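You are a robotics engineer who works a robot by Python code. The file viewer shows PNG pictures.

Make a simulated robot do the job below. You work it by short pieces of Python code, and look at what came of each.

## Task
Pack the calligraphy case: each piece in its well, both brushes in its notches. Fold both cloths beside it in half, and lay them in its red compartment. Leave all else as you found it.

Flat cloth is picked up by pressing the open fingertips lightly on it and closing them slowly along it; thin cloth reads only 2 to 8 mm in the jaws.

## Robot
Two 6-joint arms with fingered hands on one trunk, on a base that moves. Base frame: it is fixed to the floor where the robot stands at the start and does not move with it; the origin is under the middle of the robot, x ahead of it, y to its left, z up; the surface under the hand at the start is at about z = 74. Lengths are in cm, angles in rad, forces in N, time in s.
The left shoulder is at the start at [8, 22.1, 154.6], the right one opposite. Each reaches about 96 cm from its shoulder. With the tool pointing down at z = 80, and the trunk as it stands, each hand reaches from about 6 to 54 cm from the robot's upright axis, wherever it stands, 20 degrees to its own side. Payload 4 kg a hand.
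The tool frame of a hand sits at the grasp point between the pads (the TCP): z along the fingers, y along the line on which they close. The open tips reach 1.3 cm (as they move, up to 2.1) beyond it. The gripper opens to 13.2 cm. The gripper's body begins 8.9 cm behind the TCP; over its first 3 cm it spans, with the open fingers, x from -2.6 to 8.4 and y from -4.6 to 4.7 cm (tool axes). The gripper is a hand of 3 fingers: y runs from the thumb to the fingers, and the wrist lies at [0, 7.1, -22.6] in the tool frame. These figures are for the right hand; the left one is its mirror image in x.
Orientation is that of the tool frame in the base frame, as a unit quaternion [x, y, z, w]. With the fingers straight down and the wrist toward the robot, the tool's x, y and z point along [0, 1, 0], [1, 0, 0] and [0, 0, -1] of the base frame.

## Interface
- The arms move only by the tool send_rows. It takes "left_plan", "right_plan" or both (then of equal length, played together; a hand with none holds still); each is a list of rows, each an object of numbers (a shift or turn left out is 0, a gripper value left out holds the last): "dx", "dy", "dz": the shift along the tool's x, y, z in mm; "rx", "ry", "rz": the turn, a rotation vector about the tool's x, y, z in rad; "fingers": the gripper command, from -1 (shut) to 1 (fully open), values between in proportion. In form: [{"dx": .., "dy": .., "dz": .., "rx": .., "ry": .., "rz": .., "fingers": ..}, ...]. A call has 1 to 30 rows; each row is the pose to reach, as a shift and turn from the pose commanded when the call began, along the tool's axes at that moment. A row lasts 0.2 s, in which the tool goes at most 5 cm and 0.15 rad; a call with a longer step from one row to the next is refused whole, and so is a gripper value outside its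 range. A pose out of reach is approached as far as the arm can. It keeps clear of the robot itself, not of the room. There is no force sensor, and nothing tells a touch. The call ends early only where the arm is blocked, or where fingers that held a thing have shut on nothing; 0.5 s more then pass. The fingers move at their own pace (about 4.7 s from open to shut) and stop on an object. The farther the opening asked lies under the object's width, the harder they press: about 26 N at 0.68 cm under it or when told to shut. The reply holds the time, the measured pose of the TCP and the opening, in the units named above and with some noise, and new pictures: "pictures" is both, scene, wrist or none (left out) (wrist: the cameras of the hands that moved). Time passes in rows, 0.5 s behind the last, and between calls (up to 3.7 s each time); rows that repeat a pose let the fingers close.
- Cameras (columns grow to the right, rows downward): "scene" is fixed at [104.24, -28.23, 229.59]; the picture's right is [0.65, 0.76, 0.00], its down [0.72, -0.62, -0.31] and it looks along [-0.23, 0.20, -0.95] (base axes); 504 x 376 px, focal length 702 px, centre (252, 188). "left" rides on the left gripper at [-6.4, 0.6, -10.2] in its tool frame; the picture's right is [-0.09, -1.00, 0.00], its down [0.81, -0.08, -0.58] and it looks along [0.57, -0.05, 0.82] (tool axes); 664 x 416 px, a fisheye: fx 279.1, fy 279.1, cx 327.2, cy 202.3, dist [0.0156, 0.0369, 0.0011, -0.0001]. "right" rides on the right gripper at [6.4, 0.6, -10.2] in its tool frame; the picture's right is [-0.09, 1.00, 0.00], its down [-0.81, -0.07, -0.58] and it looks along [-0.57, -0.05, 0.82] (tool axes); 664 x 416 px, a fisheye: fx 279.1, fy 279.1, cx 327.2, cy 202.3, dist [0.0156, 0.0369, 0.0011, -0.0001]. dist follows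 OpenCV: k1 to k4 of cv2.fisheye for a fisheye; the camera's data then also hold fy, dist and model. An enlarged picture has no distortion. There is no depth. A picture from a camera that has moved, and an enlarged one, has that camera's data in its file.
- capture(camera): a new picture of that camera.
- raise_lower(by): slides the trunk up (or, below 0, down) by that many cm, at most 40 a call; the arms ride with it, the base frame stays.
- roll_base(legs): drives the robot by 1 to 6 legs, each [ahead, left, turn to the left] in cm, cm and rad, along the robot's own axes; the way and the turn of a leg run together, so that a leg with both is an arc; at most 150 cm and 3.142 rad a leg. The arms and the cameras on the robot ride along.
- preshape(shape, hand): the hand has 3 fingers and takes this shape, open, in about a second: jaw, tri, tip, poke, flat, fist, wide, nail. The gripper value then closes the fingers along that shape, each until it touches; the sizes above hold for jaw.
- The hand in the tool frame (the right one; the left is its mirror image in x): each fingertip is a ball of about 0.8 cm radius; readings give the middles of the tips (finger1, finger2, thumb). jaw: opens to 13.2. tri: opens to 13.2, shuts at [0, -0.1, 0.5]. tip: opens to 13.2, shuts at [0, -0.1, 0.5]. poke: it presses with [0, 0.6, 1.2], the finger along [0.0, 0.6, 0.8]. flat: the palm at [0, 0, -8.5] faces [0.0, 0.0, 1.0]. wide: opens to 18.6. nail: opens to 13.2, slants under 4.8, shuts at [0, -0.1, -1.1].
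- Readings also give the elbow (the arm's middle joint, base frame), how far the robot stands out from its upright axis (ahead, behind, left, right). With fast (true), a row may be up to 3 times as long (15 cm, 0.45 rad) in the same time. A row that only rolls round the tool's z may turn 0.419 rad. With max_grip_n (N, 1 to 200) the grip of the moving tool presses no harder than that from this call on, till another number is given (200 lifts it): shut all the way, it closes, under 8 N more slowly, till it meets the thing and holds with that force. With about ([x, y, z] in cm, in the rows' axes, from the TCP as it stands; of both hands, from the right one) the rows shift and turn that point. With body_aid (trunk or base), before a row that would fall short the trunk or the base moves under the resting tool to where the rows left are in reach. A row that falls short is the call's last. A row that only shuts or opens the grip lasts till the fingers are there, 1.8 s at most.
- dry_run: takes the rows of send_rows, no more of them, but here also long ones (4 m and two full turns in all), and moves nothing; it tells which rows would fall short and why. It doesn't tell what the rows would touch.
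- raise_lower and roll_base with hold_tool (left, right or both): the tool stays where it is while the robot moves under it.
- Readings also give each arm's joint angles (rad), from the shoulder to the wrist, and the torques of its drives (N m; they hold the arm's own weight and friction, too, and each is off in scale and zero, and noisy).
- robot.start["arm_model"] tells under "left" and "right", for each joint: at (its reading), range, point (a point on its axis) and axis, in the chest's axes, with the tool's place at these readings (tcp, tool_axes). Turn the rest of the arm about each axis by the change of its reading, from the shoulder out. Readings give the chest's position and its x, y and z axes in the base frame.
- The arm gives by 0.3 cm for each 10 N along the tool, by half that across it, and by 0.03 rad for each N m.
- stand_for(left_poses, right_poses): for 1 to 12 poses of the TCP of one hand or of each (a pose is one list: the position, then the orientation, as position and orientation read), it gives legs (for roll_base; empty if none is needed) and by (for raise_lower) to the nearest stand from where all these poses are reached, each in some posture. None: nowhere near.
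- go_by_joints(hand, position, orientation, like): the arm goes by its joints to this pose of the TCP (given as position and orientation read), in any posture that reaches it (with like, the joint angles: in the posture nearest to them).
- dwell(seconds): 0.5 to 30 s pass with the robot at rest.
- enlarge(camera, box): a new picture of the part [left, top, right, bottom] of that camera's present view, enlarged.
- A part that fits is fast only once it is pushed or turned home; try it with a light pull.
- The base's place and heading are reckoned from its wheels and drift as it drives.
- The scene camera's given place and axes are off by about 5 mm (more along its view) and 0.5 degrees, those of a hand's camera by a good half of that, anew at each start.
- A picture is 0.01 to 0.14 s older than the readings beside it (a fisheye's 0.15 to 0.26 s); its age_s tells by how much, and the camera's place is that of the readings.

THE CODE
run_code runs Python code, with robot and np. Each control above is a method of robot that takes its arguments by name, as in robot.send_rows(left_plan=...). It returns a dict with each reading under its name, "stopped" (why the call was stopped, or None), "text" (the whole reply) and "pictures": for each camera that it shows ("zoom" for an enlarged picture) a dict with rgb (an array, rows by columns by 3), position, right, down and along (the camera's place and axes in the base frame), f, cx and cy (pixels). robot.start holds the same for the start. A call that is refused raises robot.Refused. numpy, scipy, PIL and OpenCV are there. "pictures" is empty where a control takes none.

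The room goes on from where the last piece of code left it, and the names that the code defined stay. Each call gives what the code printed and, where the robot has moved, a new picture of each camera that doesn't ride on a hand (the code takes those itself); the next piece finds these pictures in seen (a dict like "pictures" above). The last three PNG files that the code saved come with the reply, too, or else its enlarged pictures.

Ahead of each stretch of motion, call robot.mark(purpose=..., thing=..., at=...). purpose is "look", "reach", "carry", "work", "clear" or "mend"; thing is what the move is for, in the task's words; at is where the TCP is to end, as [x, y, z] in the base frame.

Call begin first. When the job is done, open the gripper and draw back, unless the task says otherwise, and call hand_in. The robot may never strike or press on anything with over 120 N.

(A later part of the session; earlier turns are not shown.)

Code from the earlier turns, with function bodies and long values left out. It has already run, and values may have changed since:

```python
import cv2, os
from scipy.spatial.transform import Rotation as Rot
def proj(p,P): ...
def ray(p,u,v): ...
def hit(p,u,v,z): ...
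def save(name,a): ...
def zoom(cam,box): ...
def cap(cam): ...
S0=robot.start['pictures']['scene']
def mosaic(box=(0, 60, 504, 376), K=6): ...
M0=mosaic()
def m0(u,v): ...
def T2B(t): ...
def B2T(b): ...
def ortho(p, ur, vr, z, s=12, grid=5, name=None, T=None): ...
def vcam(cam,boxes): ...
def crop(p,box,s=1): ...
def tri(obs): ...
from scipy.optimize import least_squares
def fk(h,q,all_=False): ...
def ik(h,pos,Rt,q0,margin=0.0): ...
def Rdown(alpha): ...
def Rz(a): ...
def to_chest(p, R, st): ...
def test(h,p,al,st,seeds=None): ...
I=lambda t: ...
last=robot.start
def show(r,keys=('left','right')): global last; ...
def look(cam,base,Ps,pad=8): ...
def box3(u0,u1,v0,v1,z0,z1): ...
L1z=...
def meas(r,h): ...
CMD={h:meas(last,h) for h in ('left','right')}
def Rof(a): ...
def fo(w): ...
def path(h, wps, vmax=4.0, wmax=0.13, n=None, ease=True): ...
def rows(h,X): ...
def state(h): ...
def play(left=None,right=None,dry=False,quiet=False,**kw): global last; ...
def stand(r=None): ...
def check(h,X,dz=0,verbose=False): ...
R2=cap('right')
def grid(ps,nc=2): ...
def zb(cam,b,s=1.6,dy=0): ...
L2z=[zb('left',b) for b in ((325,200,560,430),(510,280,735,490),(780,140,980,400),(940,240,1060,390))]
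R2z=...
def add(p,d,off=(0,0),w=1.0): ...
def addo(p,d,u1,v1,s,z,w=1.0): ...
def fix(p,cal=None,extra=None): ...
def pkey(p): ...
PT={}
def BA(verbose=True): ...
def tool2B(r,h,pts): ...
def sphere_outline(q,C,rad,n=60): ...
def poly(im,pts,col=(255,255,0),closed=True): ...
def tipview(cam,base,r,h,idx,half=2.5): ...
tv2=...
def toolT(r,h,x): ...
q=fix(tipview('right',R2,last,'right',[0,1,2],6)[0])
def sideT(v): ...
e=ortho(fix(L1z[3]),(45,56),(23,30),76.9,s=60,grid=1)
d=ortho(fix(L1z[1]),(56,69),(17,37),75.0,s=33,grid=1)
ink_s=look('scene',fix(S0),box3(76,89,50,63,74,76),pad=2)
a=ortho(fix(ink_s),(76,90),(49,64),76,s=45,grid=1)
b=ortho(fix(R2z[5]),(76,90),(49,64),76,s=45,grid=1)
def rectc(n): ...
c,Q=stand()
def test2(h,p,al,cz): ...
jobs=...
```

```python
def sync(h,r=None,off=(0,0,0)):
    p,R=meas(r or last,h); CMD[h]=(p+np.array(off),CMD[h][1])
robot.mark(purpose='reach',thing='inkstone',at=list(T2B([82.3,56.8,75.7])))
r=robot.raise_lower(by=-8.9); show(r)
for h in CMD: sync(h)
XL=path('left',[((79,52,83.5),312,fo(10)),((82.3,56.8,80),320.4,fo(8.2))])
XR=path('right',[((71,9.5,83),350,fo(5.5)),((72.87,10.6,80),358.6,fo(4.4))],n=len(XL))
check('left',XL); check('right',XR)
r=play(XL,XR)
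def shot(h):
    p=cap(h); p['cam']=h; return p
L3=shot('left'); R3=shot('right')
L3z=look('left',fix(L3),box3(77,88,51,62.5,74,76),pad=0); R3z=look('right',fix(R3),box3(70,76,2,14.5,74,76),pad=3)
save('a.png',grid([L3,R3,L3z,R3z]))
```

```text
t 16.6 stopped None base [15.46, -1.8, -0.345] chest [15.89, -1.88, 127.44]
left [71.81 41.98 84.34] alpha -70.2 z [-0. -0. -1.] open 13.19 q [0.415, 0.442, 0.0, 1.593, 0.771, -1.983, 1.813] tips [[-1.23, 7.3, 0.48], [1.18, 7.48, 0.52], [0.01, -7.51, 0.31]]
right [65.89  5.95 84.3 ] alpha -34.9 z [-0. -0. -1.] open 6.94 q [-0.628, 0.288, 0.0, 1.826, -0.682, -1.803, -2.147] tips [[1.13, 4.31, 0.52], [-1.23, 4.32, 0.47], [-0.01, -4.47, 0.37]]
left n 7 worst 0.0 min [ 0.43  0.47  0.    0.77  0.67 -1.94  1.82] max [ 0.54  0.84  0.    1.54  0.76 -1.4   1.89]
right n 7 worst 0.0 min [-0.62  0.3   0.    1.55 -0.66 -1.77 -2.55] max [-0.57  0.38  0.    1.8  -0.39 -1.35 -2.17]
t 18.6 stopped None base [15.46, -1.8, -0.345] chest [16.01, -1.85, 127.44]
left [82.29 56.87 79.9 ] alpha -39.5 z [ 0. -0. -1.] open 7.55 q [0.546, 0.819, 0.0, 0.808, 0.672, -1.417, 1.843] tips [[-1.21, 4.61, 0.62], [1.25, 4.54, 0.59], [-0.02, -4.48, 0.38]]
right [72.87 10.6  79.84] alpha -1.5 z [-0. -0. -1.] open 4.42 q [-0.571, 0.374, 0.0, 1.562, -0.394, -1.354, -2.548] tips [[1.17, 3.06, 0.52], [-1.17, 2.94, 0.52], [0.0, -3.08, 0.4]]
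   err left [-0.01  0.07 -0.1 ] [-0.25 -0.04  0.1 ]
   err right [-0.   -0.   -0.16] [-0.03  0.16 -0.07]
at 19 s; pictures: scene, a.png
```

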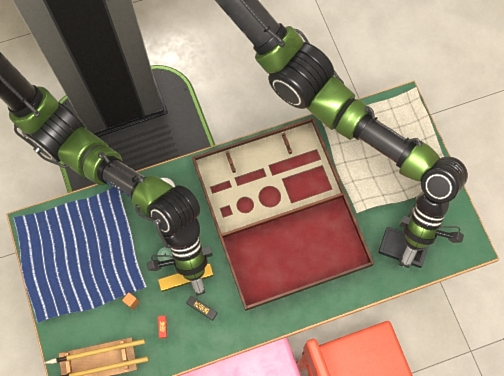

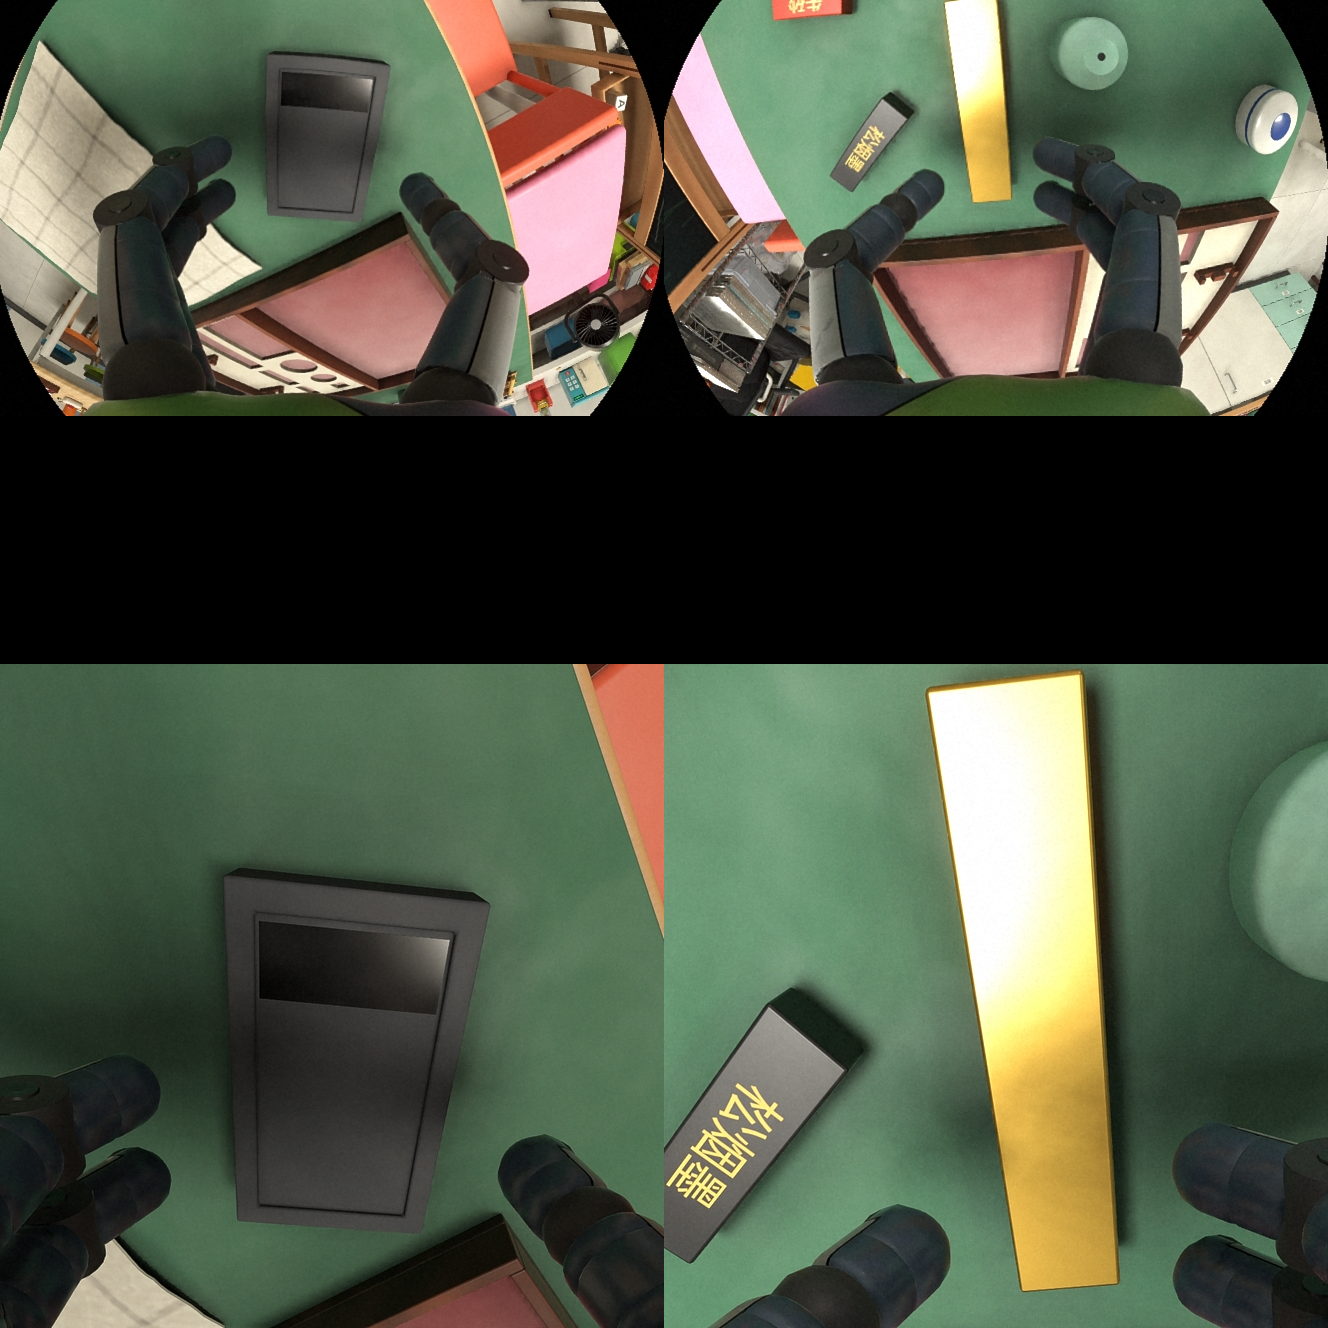

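```python
add(L3z,dict(stNL=(224,877),stFL=(490,904),stFR=(425,1233),stNR=(237,1220),stpNL=(259,921),stpFL=(449,939),stpFR=(437,1014),stpNR=(260,997)),(0,664),.7)
addo(fix(ink_s),{},90,64,45,76)
qs=fix(ink_s)
add(ink_s,{k:proj(qs,T2B([90-y/45,64-x/45,76])) for k,(x,y) in dict(stFL=(241,98),stNL=(66,311),stNR=(409,594),stFR=(587,381),stpFL=(253,149),stpNL=(121,308),stpNR=(181,358),stpFR=(313,200)).items()},w=.7)
add(R3z,dict(pwFR=(929,690),pwNR=(1080,673),pwNL=(1118,1283),pwFL=(1022,1290),inkNR=(769,1006),inkNL=(846,1071),inkFL=(691,1262)),(664,664),.5)
BA(False)
for n in ('st','big','long','pw'): print(n,*[np.round(x,2) for x in rectc(n)])
print(robot.capture(camera='left')['text'])
```

```text
scene [ 0.26 -0.54  0.39] [ 0.52 -0.19 -0.25] sd [0.39 0.45 0.28] [0.16 0.14 0.07]
left [ 0.29 -0.13  0.1 ] [ 0.03 -0.05  0.09] sd [0.06 0.14 0.18] [0.09 0.11 0.1 ]
right [ 0.1  -0.07 -0.23] [0.05 0.28 0.12] sd [0.05 0.14 0.18] [0.12 0.11 0.1 ]
('left', np.int64(141), np.int64(-7), np.int64(189)) [0.02 0.02 0.  ] [-0.02 -0.02  0.02]
('left', np.int64(177), np.int64(26), np.int64(207)) [-0.01 -0.04 -0.02] [ 0.03  0.01 -0.02]
('left', np.int64(206), np.int64(53), np.int64(180)) [0.   0.02 0.02] [-0.01 -0.    0.01]
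('right', np.int64(116), np.int64(-43), np.int64(207)) [ 0.   -0.03  0.01] [0.02 0.03 0.01]
('right', np.int64(123), np.int64(-65), np.int64(195)) [ 0.01 -0.    0.02] [-0.01 -0.   -0.  ]
('right', np.int64(137), np.int64(-45), np.int64(180)) [-0.01  0.03 -0.04] [-0.01 -0.01 -0.  ]
rms 1.2057052153473573 [('redFL', 'left', array([ 0.4, -3.2])), ('redNR', 'right', array([ 7.3, -1. ])), ('redNL', 'right', array([8.1, 0.8]))]
st [82.28 56.96 75.55] 6.24 9.94 -39.48 -39.23
big [61.1  41.48 74.98] 6.47 10.29 0.39 0.39
long [55.09 40.64 74.97] 2.86 12.29 0.77 0.36
pw [72.84  8.29 75.51] 2.5 11.9 -1.37 -1.51
taken
at 19 s; pictures: none, as the robot has not moved
```

```python
robot.mark(purpose='reach',thing='inkstone',at=list(T2B([82.28,56.95,75.65])))
X=path('left',[((82.29,56.9,75.7),320.6,fo(7.6))],vmax=1.6)
r=play(left=X)
def hold(h,f,n=1):
    x=state(h); x[6]=f; return [x]*n
r=play(left=hold('left',fo(5.2),3)); print(r['left_joint torques'])
L4=shot('left'); L4z=look('left',fix(L4),box3(77,88,51,62.5,74,76),pad=0)
def wire(p,C,R,dims,im=None,col=(255,255,0)):
    # box with top centre C (table frame), axes R, dims (du,dv,h)
    q=fix(p); im=p['rgb'].copy() if im is None else im
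    top=np.array([(a*dims[0]/2,b*dims[1]/2,0) for a,b in ((1,1),(1,-1),(-1,-1),(-1,1))]); bot=top-[0,0,dims[2]]
    t=proj(q,T2B(C+top@R.T)); b=proj(q,T2B(C+bot@R.T)); poly(im,t,col); poly(im,b,(0,255,255))
    for i in range(4): poly(im,[t[i],b[i]],(0,255,255),False)
    return im
Cst=rectc('st')[0]
save('a.png',grid([wire(L3z,Cst,Rz(np.radians(-39.35)),(6.12,9.93,1.65)),wire(L4z,Cst,Rz(np.radians(-39.35)),(6.12,9.93,1.65))]))
```

```text
t 20.2 stopped None base [15.46, -1.8, -0.345] chest [16.01, -1.84, 127.44]
left [82.34 56.94 75.63] alpha -39.5 z [-0. -0. -1.] open 7.72 q [0.546, 0.853, 0.0, 0.616, 0.693, -1.295, 1.742] tips [[-1.21, 4.61, 0.62], [1.25, 4.54, 0.59], [0.0, -4.75, 0.42]]
   err left [ 0.05  0.04 -0.07] [-0.16  0.03 -0.1 ]
t 22.2 stopped None base [15.46, -1.8, -0.345] chest [16.04, -1.84, 127.43]
left [82.33 56.91 75.51] alpha -39.5 z [-0. -0. -1.] open 5.68 q [0.546, 0.853, 0.0, 0.614, 0.693, -1.293, 1.74] tips [[-1.17, 3.67, 0.55], [1.26, 3.71, 0.43], [0.02, -3.61, 0.48]]
   err left [ 0.04  0.01 -0.19] [-0.16  0.03 -0.1 ]
[1.49, 31.33, 0.21, 5.71, 0.62, 0.25, 0.01]
at 22 s; pictures: scene, a.png
```

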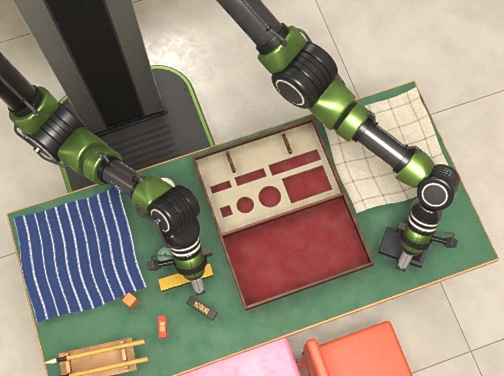

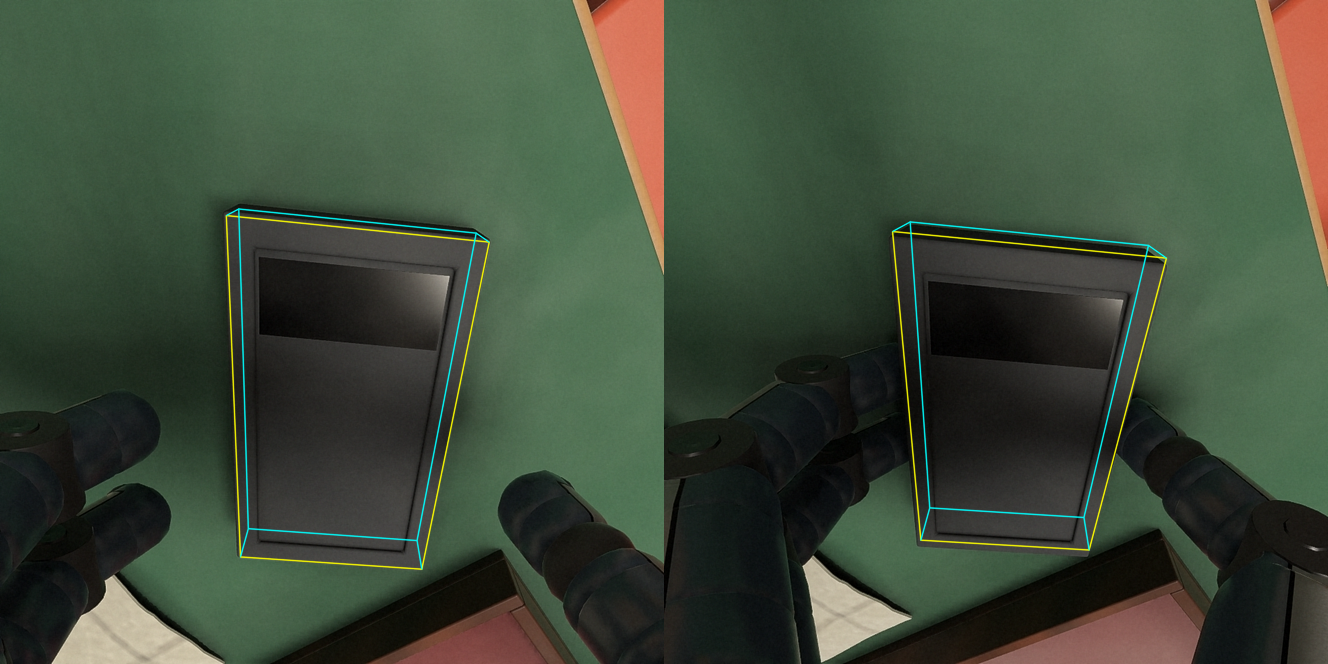

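```python
robot.mark(purpose='carry',thing='inkstone',at=list(T2B([61.1,41.45,76.5])))
X=path('left',[((82.0,56.7,79.0),321,None,2.0),((78,54,81),329),((64,43.5,80.5),356.5),((61.1,41.48,78.6),360.4,None,1.6)],vmax=3.5,wmax=0.11)
check('left',X); r=play(left=X); print(r['left_joint torques'])
L5=shot('left'); L5z=look('left',fix(L5),box3(56,66,34,47,75,78),pad=0)
S5z=look('scene',fix(S0),box3(55,67,34,48,75,78),pad=2)
def inhand(h,C,R,r):
    p,Rt=meas(r,h); return Rt.T@(C-p),Rt.T@R
def fromhand(h,ih,r=None):
    p,Rt=meas(r or last,h); return p+Rt@ih[0],Rt@ih[1]
def wells(p,im=None):
    q=fix(p); im=p['rgb'].copy() if im is None else im
    for n in ('big','long','mid','sm','sq'): poly(im,proj(q,T2B(np.array([PT[n+k] for k in ('FL','FR','NR','NL')]))),(0,255,0))
    return im
def up(im,s=2): return cv2.resize(im,None,fx=s,fy=s,interpolation=cv2.INTER_CUBIC)
p,Rt=meas(r,'left'); C=p+[0,0,0.0]; Rr=Rz(np.radians(0.4))
S5u=crop(S5z,(0,0,504,376),1.75)
save('a.png',grid([wire(L5z,C,Rr,(6.1,9.93,1.65),wells(L5z)),wire(S5u,C,Rr,(6.1,9.93,1.65),wells(S5u))]))
```

```text
left n 13 worst 0.0 min [ 0.42 -0.04  0.    0.62  0.28 -1.49  1.75] max [ 0.54  0.86  0.    2.05  0.69 -1.3   2.74]
t 25.9 stopped None base [15.46, -1.8, -0.345] chest [15.9, -1.87, 127.43]
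left [61.15 41.45 78.49] alpha 0.3 z [ 0. -0. -1.] open 5.64 q [0.419, -0.042, 0.0, 2.059, 0.286, -1.374, 2.737] tips [[-1.17, 3.67, 0.55], [1.26, 3.71, 0.43], [0.02, -3.61, 0.48]]
   err left [ 0.05 -0.03 -0.11] [-0.06 -0.09 -0.06]
[0.89, 13.45, 0.38, 6.59, 0.32, 1.11, 0.08]
at 26 s; pictures: scene, a.png
```

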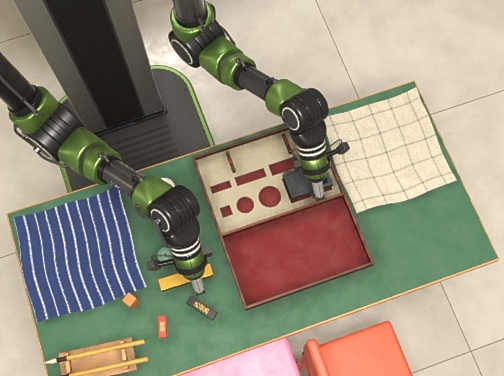

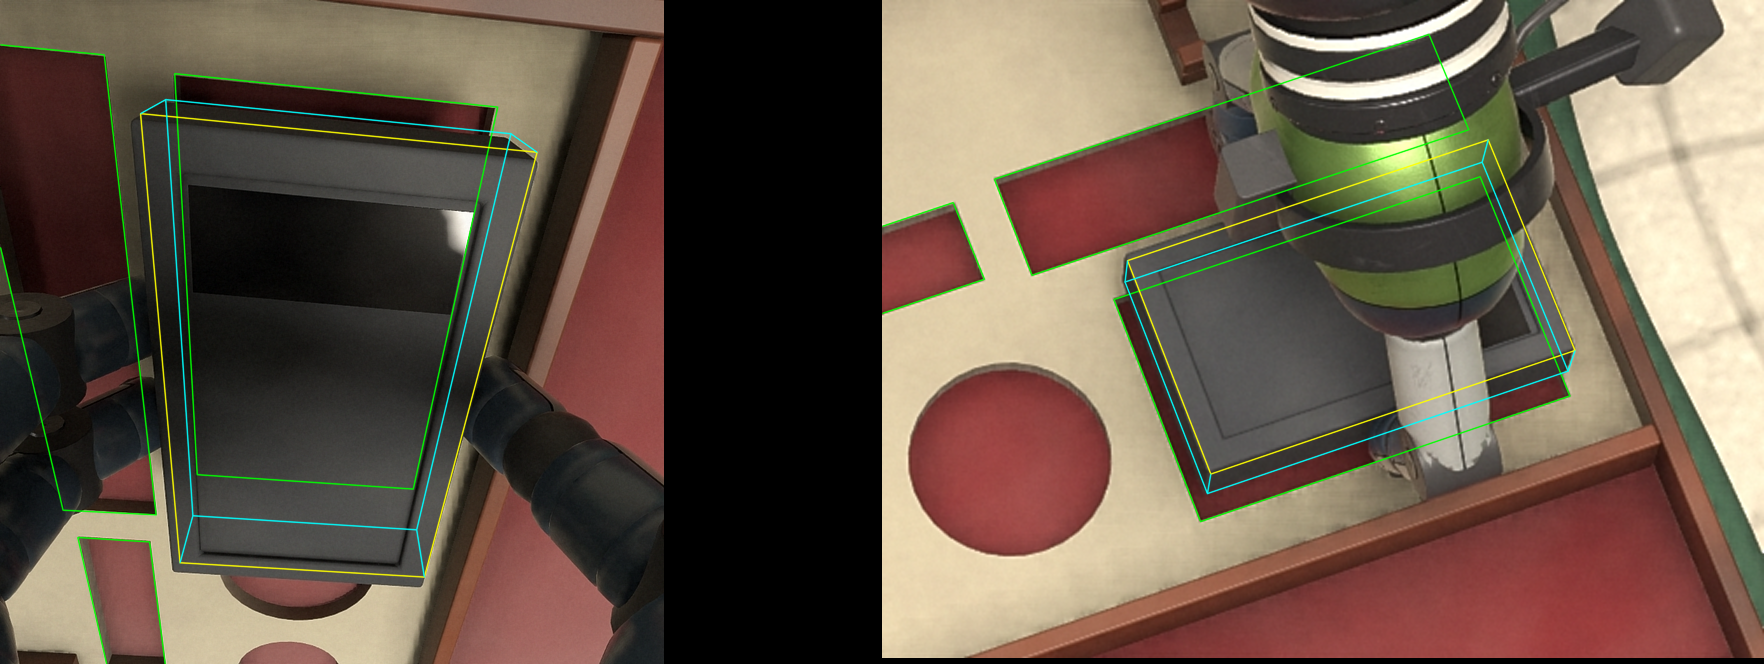

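```python
def rigid(obs,C0,R0,prior=(1,1,1,.1,.1,.1)):
    # obs: (pic, model point, pixel)
    qs={id(o[0]):fix(o[0]) for o in obs}
    def f(x):
        R=Rot.from_rotvec(x[3:]).as_matrix()@R0
        return np.r_[np.concatenate([proj(qs[id(p)],T2B(C0+x[:3]+R@np.array(m,float)))-np.array(px) for p,m,px in obs]),x/np.array(prior)]
    s=least_squares(f,np.zeros(6),loss='soft_l1',f_scale=2); x=s.x; R=Rot.from_rotvec(x[3:]).as_matrix()@R0
    print('C',C0+x[:3],'rot deg',np.degrees(Rot.from_matrix(R).as_rotvec()),'res',s.fun[:-6].round(1))
    return C0+x[:3],R
Rs=Rz(np.radians(-39.35)); md={k:Rs.T@(PT[k]-Cst) for k in PT if k.startswith('st')}; print(md)
ob=[(L5z,md[k],px) for k,px in dict(stNL=(132,118),stFL=(538,157),stFR=(423,586),stNR=(173,571),stpNL=(189,185),stpFL=(475,211),stpFR=(451,314),stpNR=(193,292)).items()]
ob+=[(S5u,md['stNR'],(1124-882,254)),(S5u,md['stFR'],(1210-882,469))]
C,Rr=rigid(ob,p,Rz(0.007)); print(meas(last,'left')[0], rectc('big'))
save('a.png',grid([wire(L5z,C,Rr,(6.12,9.93,1.7),wells(L5z)),wire(S5u,C,Rr,(6.12,9.93,1.7),wells(S5u))]))
```

```text
{'stFL': array([3.08, 4.97, 0.  ]), 'stFR': array([ 3.16, -4.99,  0.03]), 'stNL': array([-3.1 ,  4.97, -0.05]), 'stNR': array([-3.14, -4.96,  0.02]), 'stpFL': array([ 2.31,  4.1 , -0.26]), 'stpFR': array([ 2.31,  2.3 , -0.11]), 'stpNL': array([-2.35,  4.09, -0.27]), 'stpNR': array([-2.32,  2.33, -0.14])}
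C [61.1  41.36 78.71] rot deg [0.21 0.16 0.28] res [-1.   1.6  1.2  3.5  3.2  0.7 -1.1 -0.  -0.7 -2.2 -1.6 -1.7  1.5 -0.8  0.3 -2.4 -1.  -0.9 -2.5  5. ]
[61.15 41.45 78.49] (array([61.1 , 41.48, 74.98]), np.float64(6.471686080098728), np.float64(10.288569727336487), np.float64(0.3872394514434616), np.float64(0.3905248491913085))
at 26 s; pictures: a.png
```

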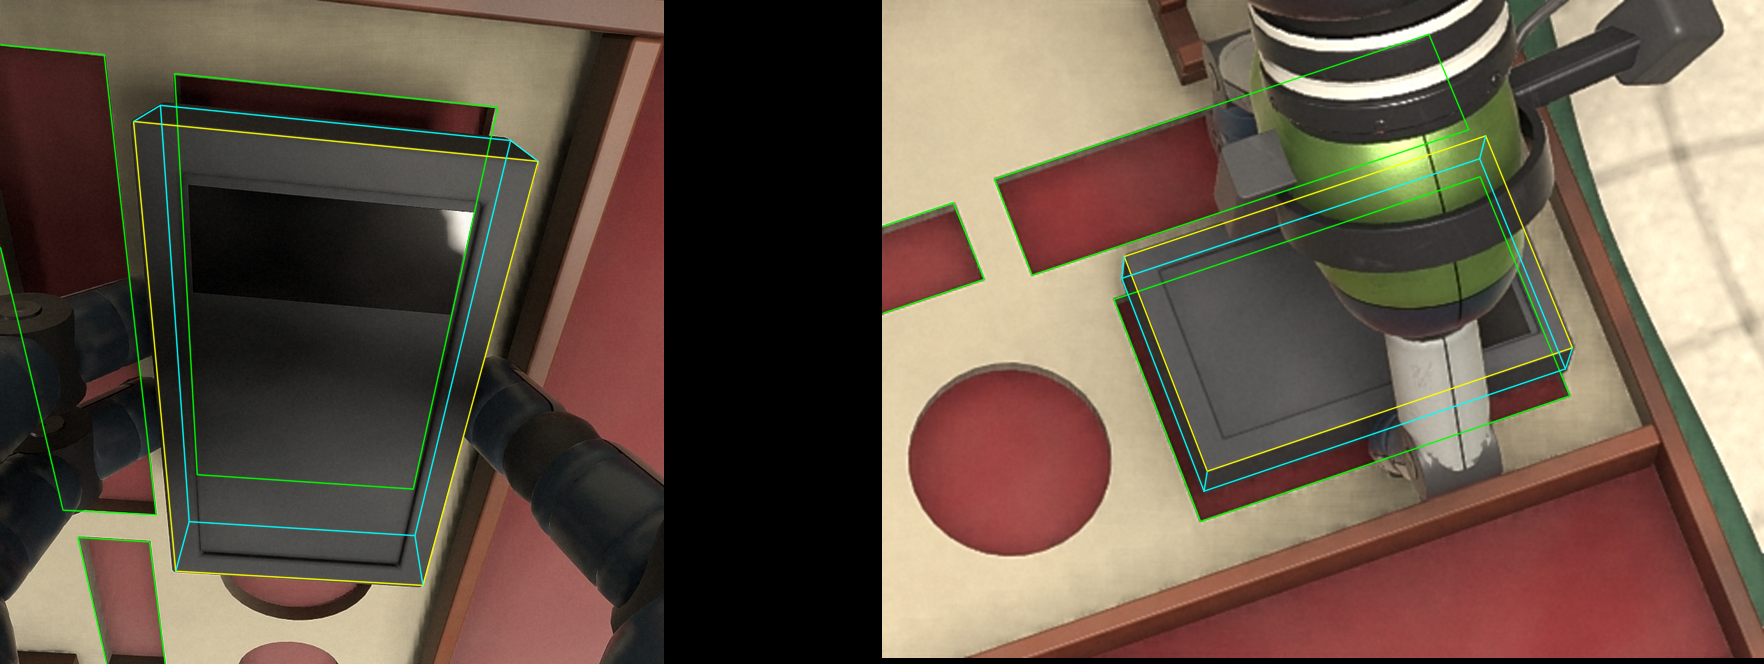

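```python
robot.mark(purpose='carry',thing='inkstone',at=list(T2B([61.08,41.59,76.5])))
X=path('left',[((61.08,41.59,77.4),360.45),((61.08,41.59,76.5),360.45,None,1.5)],vmax=0.9)
r=play(left=X); print(r['left_joint torques'])
L6=shot('left'); L6z=look('left',fix(L6),box3(56.5,66,35,47,75,76.5),pad=0)
save('a.png',wells(L6z))
```

```text
t 27.1 stopped None base [15.46, -1.8, -0.345] chest [15.82, -1.89, 127.45]
left [61.14 41.59 76.65] alpha 0.3 z [ 0.  0. -1.] open 5.64 q [0.422, -0.052, 0.0, 2.014, 0.291, -1.323, 2.716] tips [[-1.17, 3.67, 0.55], [1.26, 3.71, 0.43], [0.02, -3.61, 0.48]]
   err left [0.06 0.   0.15] [ 0.    0.   -0.11]
[0.49, 10.1, 0.25, 4.35, 0.2, 0.69, 0.19]
at 27 s; pictures: scene, a.png
```

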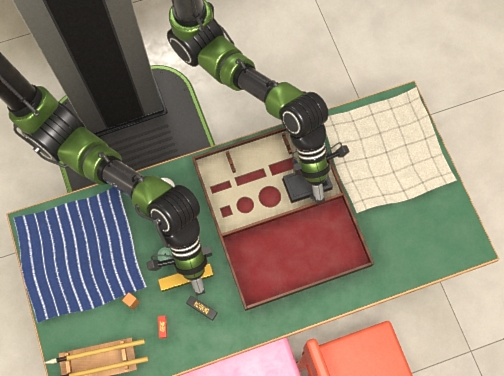

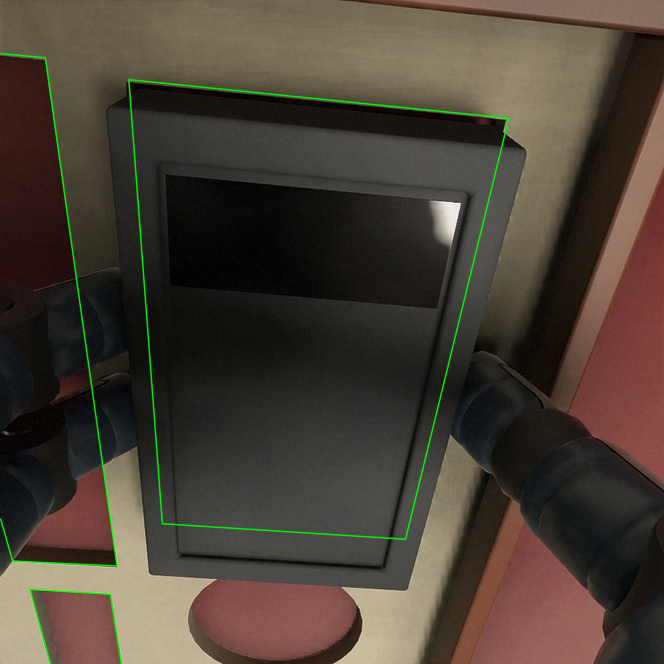

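```python
za=look('left',fix(L6),box3(57,59,45.5,47.5,75,76.5),pad=3); zb_=look('left',fix(L6),box3(63.3,65.3,45.5,47.5,75,76.5),pad=3)
zc=look('left',fix(L6),box3(56,58.5,39.5,44,75,76.5),pad=3)
S6z=look('scene',fix(S0),box3(56,67,35,47,75,77),pad=0); S6u=crop(S6z,(64,0,440,376),1.766)
ob=[(L6z,md[k],px) for k,px in dict(stNL=(106,111),stFL=(527,151),stFR=(408,590),stNR=(148,575),stpNL=(166,175),stpFL=(461,201),stpFR=(437,309),stpNR=(170,284)).items()]
C,Rr=rigid(ob,meas(last,'left')[0]+[0,0,.2],Rz(0.007))
save('a.png',grid([wells(za),wells(zb_),zc,wells(S6u)]))
```

```text
C [61.08 41.47 76.85] rot deg [0.34 0.85 0.13] res [ 0.3 -1.5  0.   1.   2.1 -0.4 -0.4 -0.  -0.6 -0.4 -1.7  0.9  0.7 -0.4  0.3  0.7]
at 27 s; pictures: a.png
```

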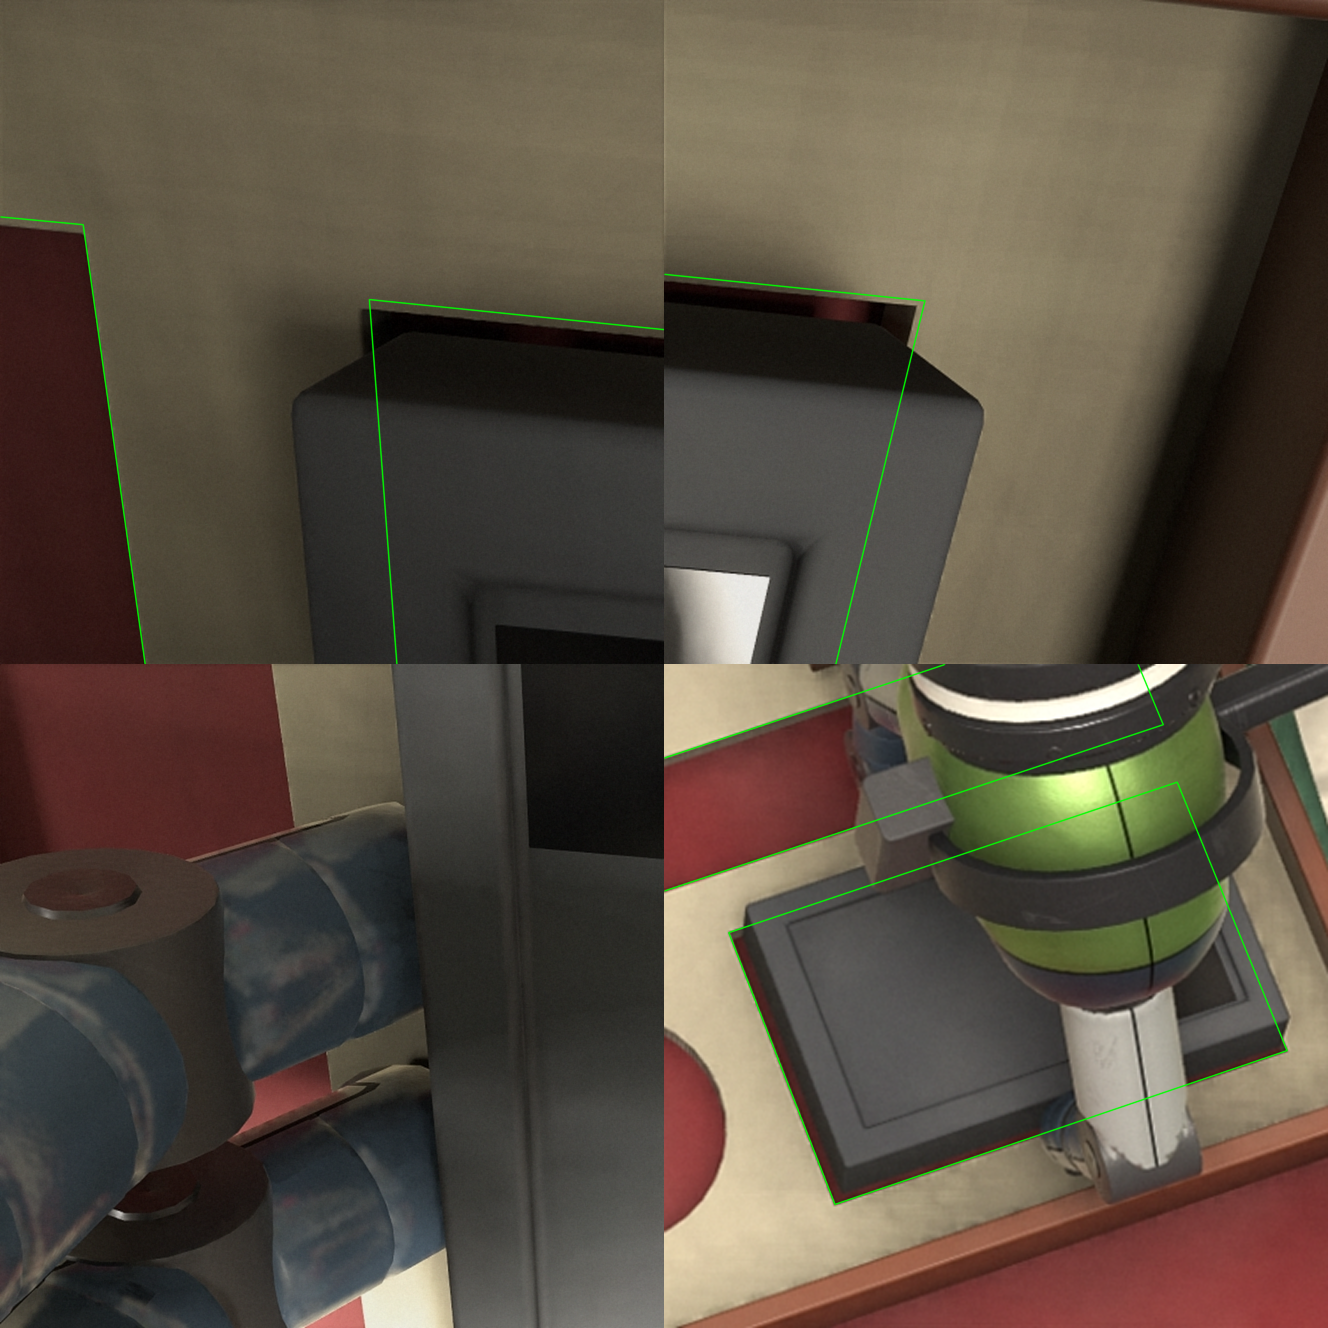

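```python
robot.mark(purpose='clear',thing='inkstone',at=list(T2B([61.0,41.6,81])))
x=state('left'); x[2]=76.62; x[6]=fo(6.4)
r=play(left=[x,x,x])
L7=shot('left'); L7z=look('left',fix(L7),box3(56.5,66,35,47,75,76.5),pad=0)
S7z=look('scene',fix(S0),box3(56,67,35,47,75,77),pad=0); S7u=crop(S7z,(64,0,440,376),1.766)
save('a.png',grid([wells(L7z),wells(S7u)]))
```

```text
t 28.2 stopped None base [15.46, -1.8, -0.345] chest [15.82, -1.89, 127.44]
left [61.16 41.59 76.62] alpha 0.3 z [-0.  0. -1.] open 6.12 q [0.422, -0.052, 0.0, 2.012, 0.29, -1.323, 2.717] tips [[-1.23, 4.0, 0.6], [1.26, 4.05, 0.53], [0.05, -3.76, 0.4]]
   err left [0.08 0.   0.  ] [ 0.06  0.09 -0.11]
at 28 s; pictures: scene, a.png
```

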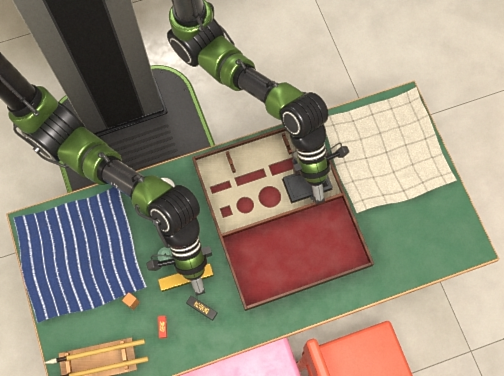

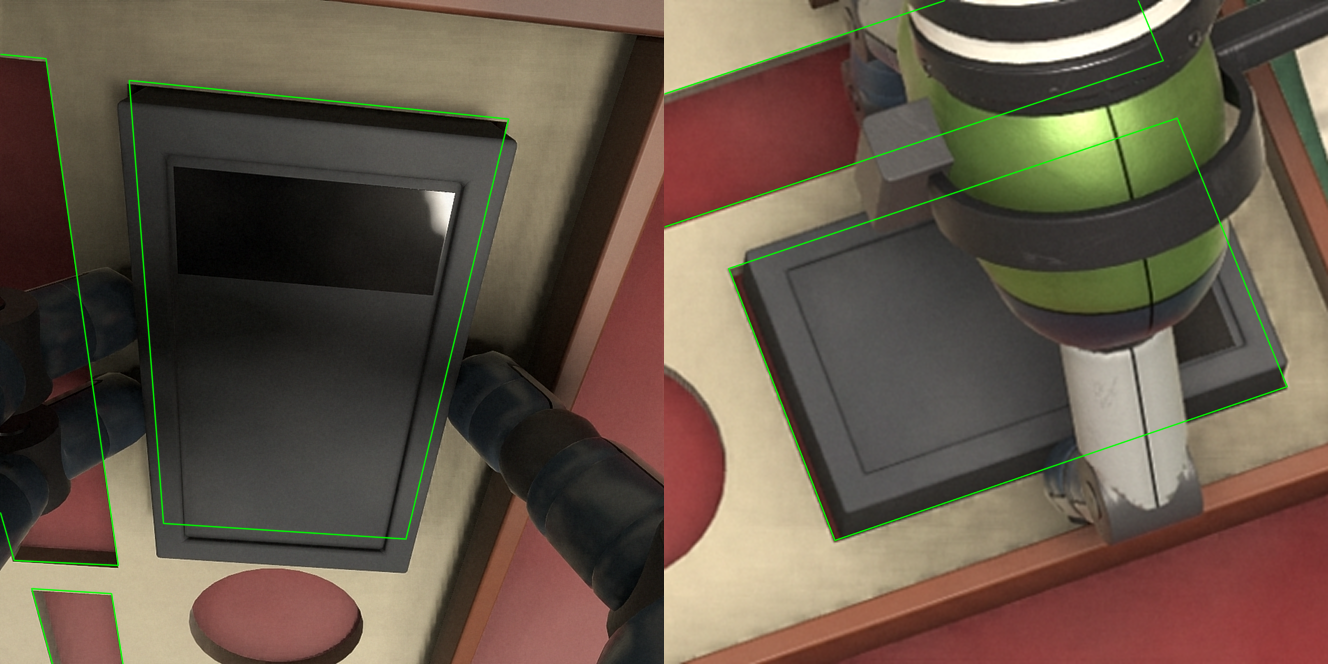

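```python
robot.mark(purpose='clear',thing='inkstone',at=list(T2B([60,66,88])))
X=path('left',[((60.95,41.6,79),None,None,2.5),((60.5,48,85),None,fo(7)),((60,66,88),360.4,fo(8))])
check('left',X); r=play(left=X)
robot.mark(purpose='reach',thing='paperweight',at=list(T2B([72.9,10.6,75.7])))
X=path('right',[((72.9,10.62,75.8),358.55,fo(3.8))],vmax=1.6)
r=play(right=X); print(r['right_joint torques'])
r=play(right=hold('right',fo(1.5),3)); print(r['right_joint torques'])
R4=shot('right'); R4z=look('right',fix(R4),box3(70,76,2,14.5,74,76),pad=0)
Cp=rectc('pw')[0]
L8=shot('left'); L8z=look('left',fix(L8),box3(50,67,30,49,74,76),pad=0)
save('a.png',grid([wire(R4z,Cp,Rz(np.radians(-1.45)),(2.5,11.9,1.6)),wells(L8z)]))
```

```text
left n 11 worst 0.0 min [ 0.42 -0.04  0.    1.71  0.28 -1.67  2.42] max [ 0.88  0.44  0.    2.1   0.53 -1.33  2.74]
t 30.9 stopped None base [15.46, -1.8, -0.345] chest [15.93, -1.79, 127.44]
left [60.02 65.99 87.86] alpha 0.2 z [ 0. -0. -1.] open 7.79 q [0.89, 0.431, 0.0, 1.723, 0.541, -1.663, 2.416] tips [[-1.28, 4.71, 0.52], [1.22, 4.7, 0.55], [0.07, -4.9, 0.42]]
   err left [ 0.02 -0.01 -0.14] [-0.16 -0.03 -0.22]
t 32.3 stopped None base [15.46, -1.8, -0.345] chest [15.92, -1.8, 127.44]
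right [72.86 10.65 75.68] alpha -1.5 z [-0.  0. -1.] open 3.74 q [-0.571, 0.353, 0.0, 1.47, -0.407, -1.25, -2.499] tips [[1.12, 2.69, 0.64], [-1.15, 2.76, 0.56], [0.01, -2.94, 0.46]]
   err right [-0.04  0.03 -0.12] [ 0.07  0.09 -0.02]
[-0.51, 13.69, -0.52, 6.96, -0.3, 0.54, 0.24]
t 33.6 stopped None base [15.46, -1.8, -0.345] chest [15.95, -1.81, 127.43]
right [72.93 10.63 75.63] alpha -1.5 z [-0.  0. -1.] open 2.31 q [-0.569, 0.354, 0.0, 1.466, -0.407, -1.248, -2.501] tips [[1.18, 1.95, 0.5], [-1.15, 1.89, 0.46], [0.08, -1.89, 0.32]]
   err right [ 0.03  0.01 -0.17] [ 0.07  0.09 -0.02]
[-0.74, 14.65, -0.57, 8.11, -0.25, 0.43, 0.19]
at 34 s; pictures: scene, a.png
```

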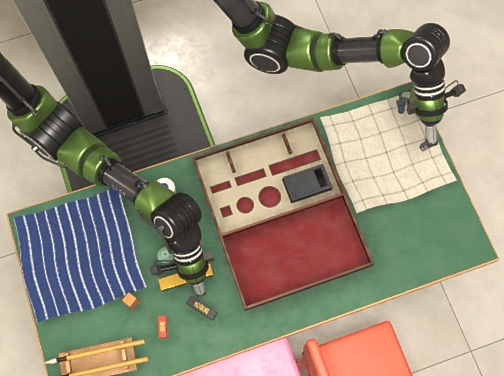

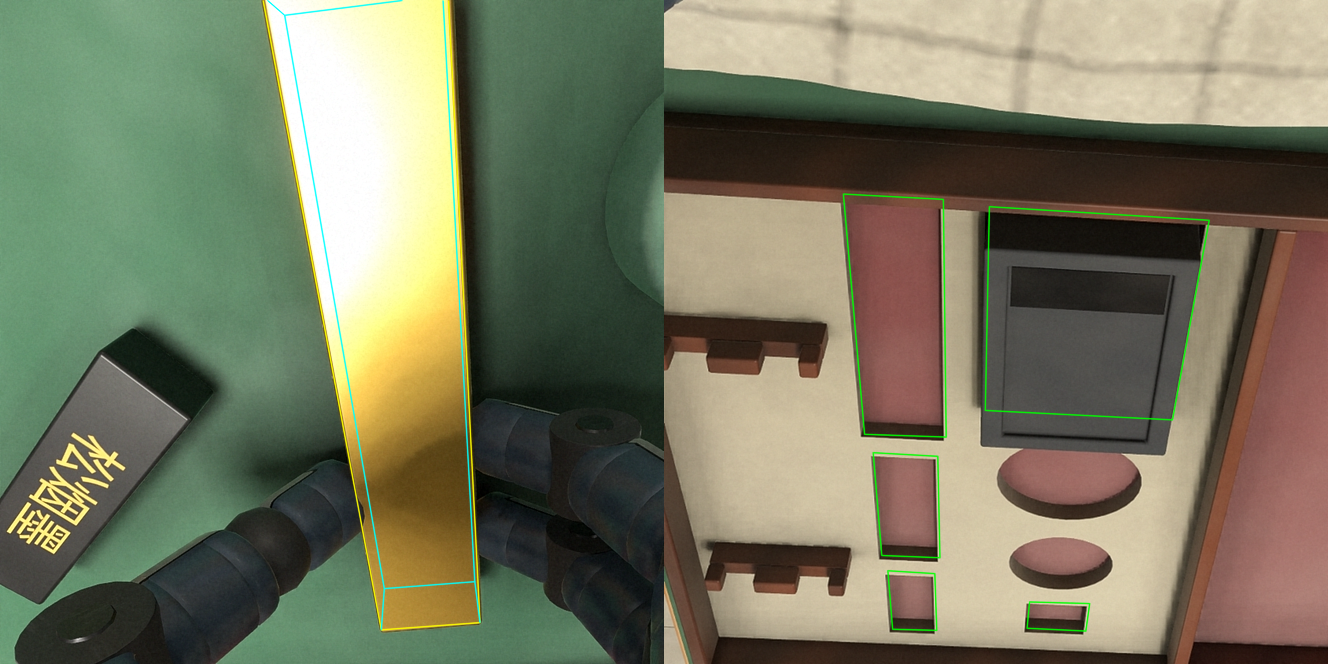

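```python
ih_pw=inhand('right',Cp,Rz(np.radians(-1.45)),last)
robot.mark(purpose='carry',thing='paperweight',at=list(T2B([55.07,42.95,76.7])))
X=path('right',[((72.7,11,79.0),358.6,None,2.0),((69.5,17,81),359),((57,39.5,80.7),360.3),((55.05,42.97,79.0),360.45,None,1.6)],vmax=3.8)
check('right',X); r=play(right=X); print(r['right_joint torques'])
def sc(b,s=1.766):
    z=look('scene',fix(S0),b,pad=0); return crop(z,(0,0,504,376),s)
R5=shot('right'); R5z=look('right',fix(R5),box3(51,60,34,48,75,79),pad=0); S5u=sc(box3(52,60,33,48,75,79))
C,Rr=fromhand('right',ih_pw); print(C)
save('a.png',grid([wire(R5z,C,Rr,(2.5,11.9,1.6),wells(R5z)),wire(S5u,C,Rr,(2.5,11.9,1.6),wells(S5u))]))
```

```text
right n 15 worst 0.0 min [-1.16  0.36  0.    0.66 -0.66 -1.44 -2.53] max [-0.57  0.88  0.    1.54 -0.4  -1.26 -1.86]
t 37.1 stopped None base [15.46, -1.8, -0.345] chest [15.97, -1.63, 127.43]
right [55.07 43.06 78.74] alpha 0.3 z [-0. -0. -1.] open 2.28 q [-1.164, 0.873, 0.0, 0.67, -0.663, -1.307, -1.854] tips [[1.18, 1.95, 0.5], [-1.15, 1.89, 0.46], [0.08, -1.89, 0.32]]
   err right [ 0.02  0.09 -0.26] [-0.13  0.22 -0.11]
[-0.18, 24.71, -0.96, 8.41, -0.78, 0.28, 0.14]
[55.05 40.71 78.63]
at 37 s; pictures: scene, a.png
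```

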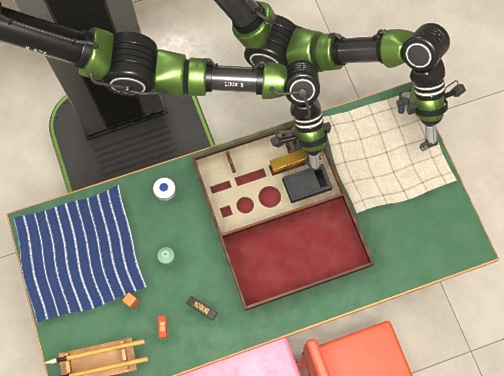

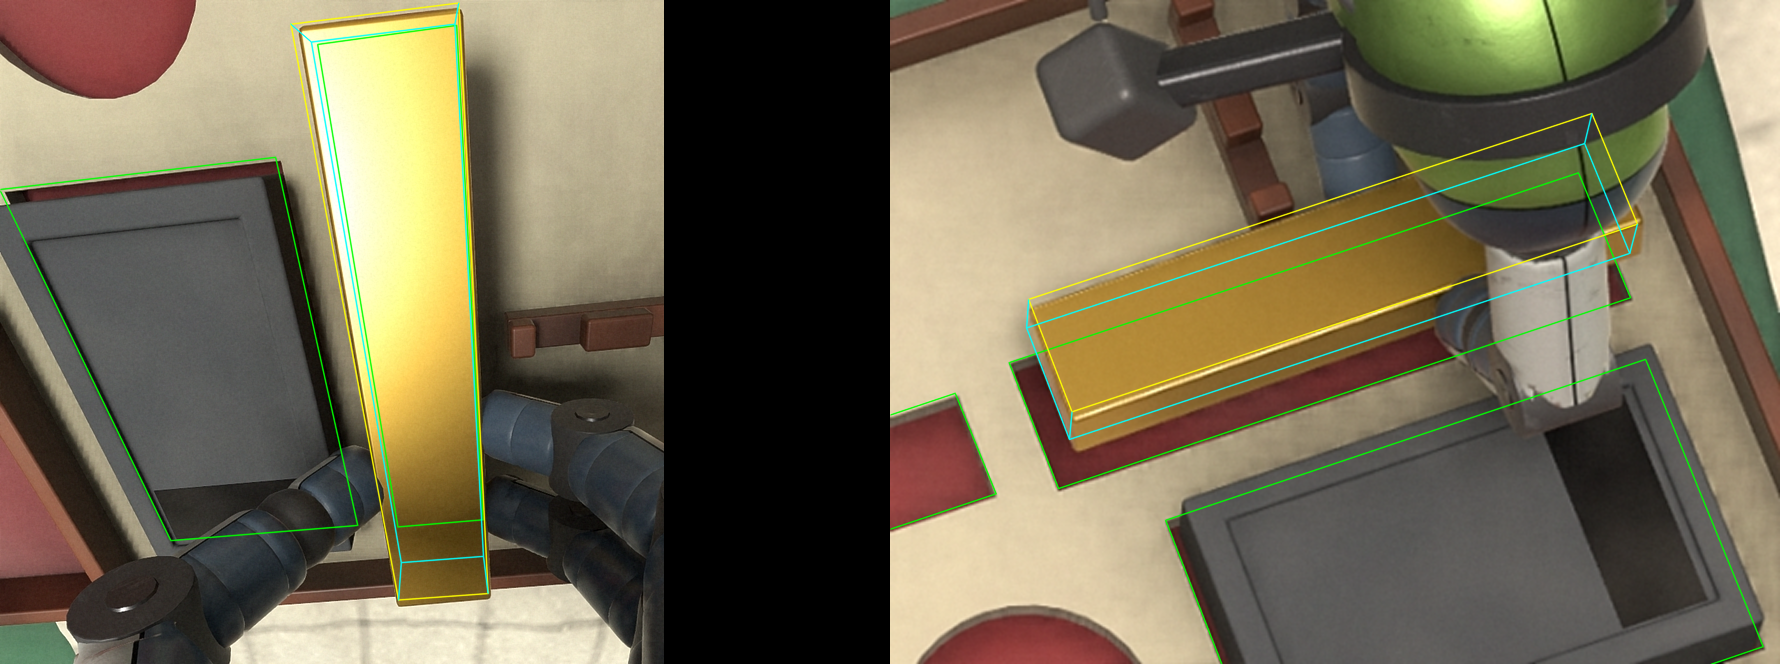

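```python
def nudge(p,d):
    q=fix(p); sh=np.mean([PT[k]-B2T(hit(q,*px,PT[k][2])) for k,px in d.items()],0); print('nudge',sh)
    p2=dict(p); p2['position']=np.asarray(p['position'])+T2B(sh); return p2
def bx(du,dv,h):
    m=dict(FL=(du/2,dv/2,0),FR=(du/2,-dv/2,0),NR=(-du/2,-dv/2,0),NL=(-du/2,dv/2,0))
    m.update({k+'b':(a,b,-h) for k,(a,b,c_) in list(m.items())}); return m
R5n=nudge(R5z,dict(bigNR=(281,161),bigFR=(5,191))); S5n=nudge(S5u,dict(longFR=(1058-890,490),longNR=(1009-890,365),midFL=(996-890,496),bigNR=(1166-890,522)))
m=bx(2.53,11.93,1.62)
ob=[(R5n,m[k],px) for k,px in dict(FR=(297,27),NR=(464,8),NL=(491,599),FL=(398,606)).items()]+[(S5n,m[k],(px[0]-890,px[1])) for k,px in dict(NR=(1032,307),FR=(1077,421),FRb=(1074,452),FL=(1642,222)).items()]
C,Rr=rigid(ob,C,Rr); print(rectc('long'))
print({k:(C+Rr@np.array(v)).round(2) for k,v in m.items()})
save('a.png',grid([wire(R5n,C,Rr,(2.53,11.93,1.62),wells(R5n)),wire(S5n,C,Rr,(2.53,11.93,1.62),wells(S5n))]))
```

```text
nudge [ 0.11 -0.07  0.  ]
nudge [-0.04  0.02 -0.  ]
C [55.1  40.7  78.65] rot deg [ 1.78 -2.55  0.34] res [-1.2  2.3 -1.7  2.2 -0.1 -0.2  1.5  2.4 -4.4  0.8 -5.6 -1.7 -1.2 -2.3 -2.5  1.7]
(array([55.09, 40.64, 74.97]), np.float64(2.863623074206187), np.float64(12.286100073126587), np.float64(0.7746081344947254), np.float64(0.355929699799006))
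{'FL': array([56.33, 46.67, 78.89]), 'FR': array([56.41, 34.75, 78.52]), 'NR': array([53.88, 34.73, 78.4 ]), 'NL': array([53.8 , 46.66, 78.77]), 'FLb': array([56.4 , 46.72, 77.27]), 'FRb': array([56.48, 34.8 , 76.9 ]), 'NRb': array([53.95, 34.78, 76.79]), 'NLb': array([53.87, 46.71, 77.16])}
at 37 s; pictures: a.png
```

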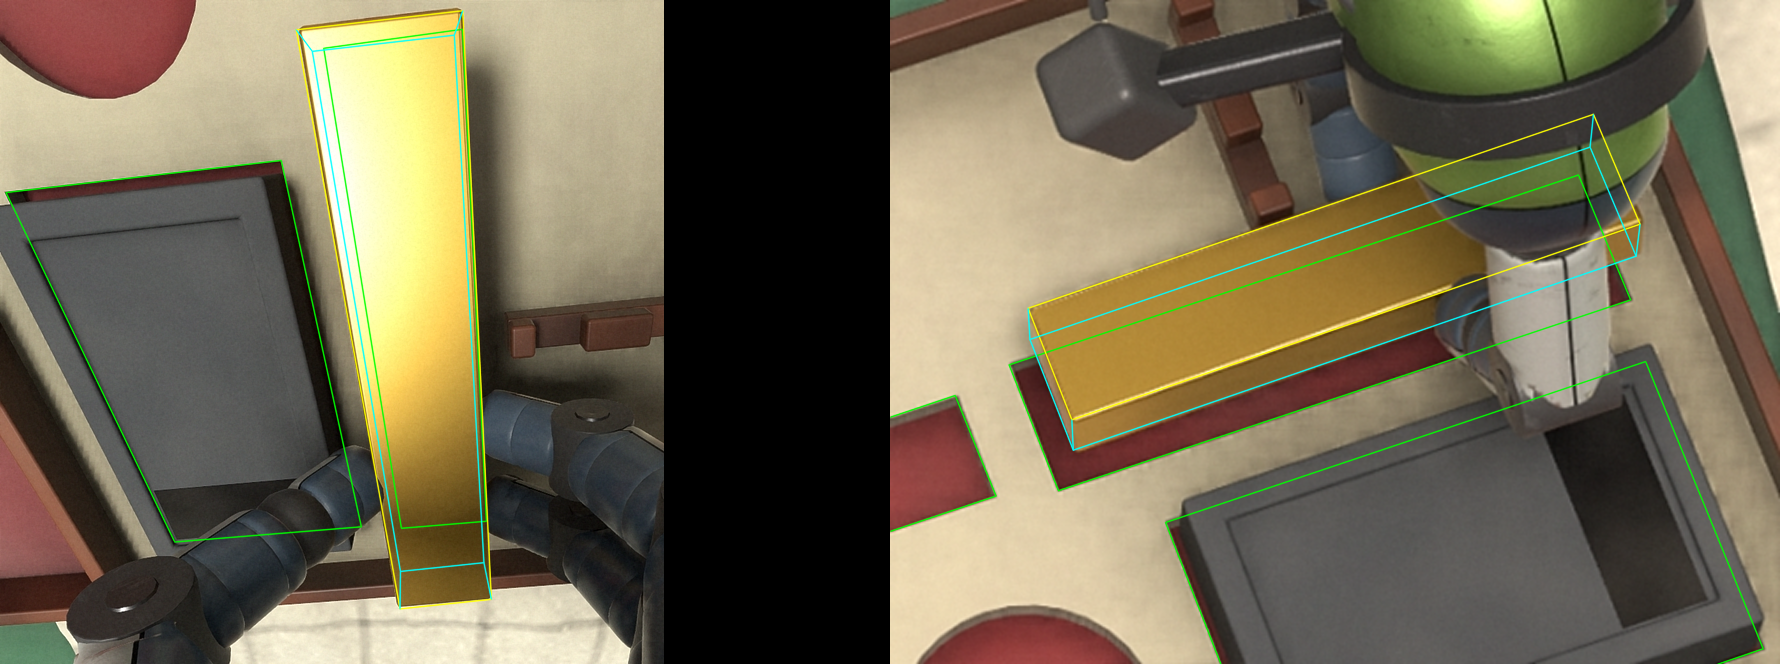

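```python
X=path('right',[((54.94,42.87,77.9),360.5),((54.94,42.87,76.95),360.5,None,1.5)],vmax=0.9)
r=play(right=X); print(r['right_joint torques'])
R6=shot('right'); R6z=look('right',fix(R6),box3(51,60,34,48,75,77),pad=0); S6u=sc(box3(52,60,33,48,75,77))
save('a.png',grid([wells(R6z),wells(S6u)]))
```

```text
t 38.6 stopped None base [15.46, -1.8, -0.345] chest [15.94, -1.65, 127.44]
right [54.91 42.99 76.77] alpha 0.4 z [-0. -0. -1.] open 2.28 q [-1.166, 0.888, 0.0, 0.581, -0.679, -1.25, -1.805] tips [[1.18, 1.95, 0.5], [-1.15, 1.89, 0.46], [0.08, -1.89, 0.32]]
   err right [-0.03  0.12 -0.18] [-0.13  0.22 -0.06]
[0.19, 23.45, -0.74, 8.31, -0.89, 0.17, 0.2]
at 39 s; pictures: scene, a.png
```

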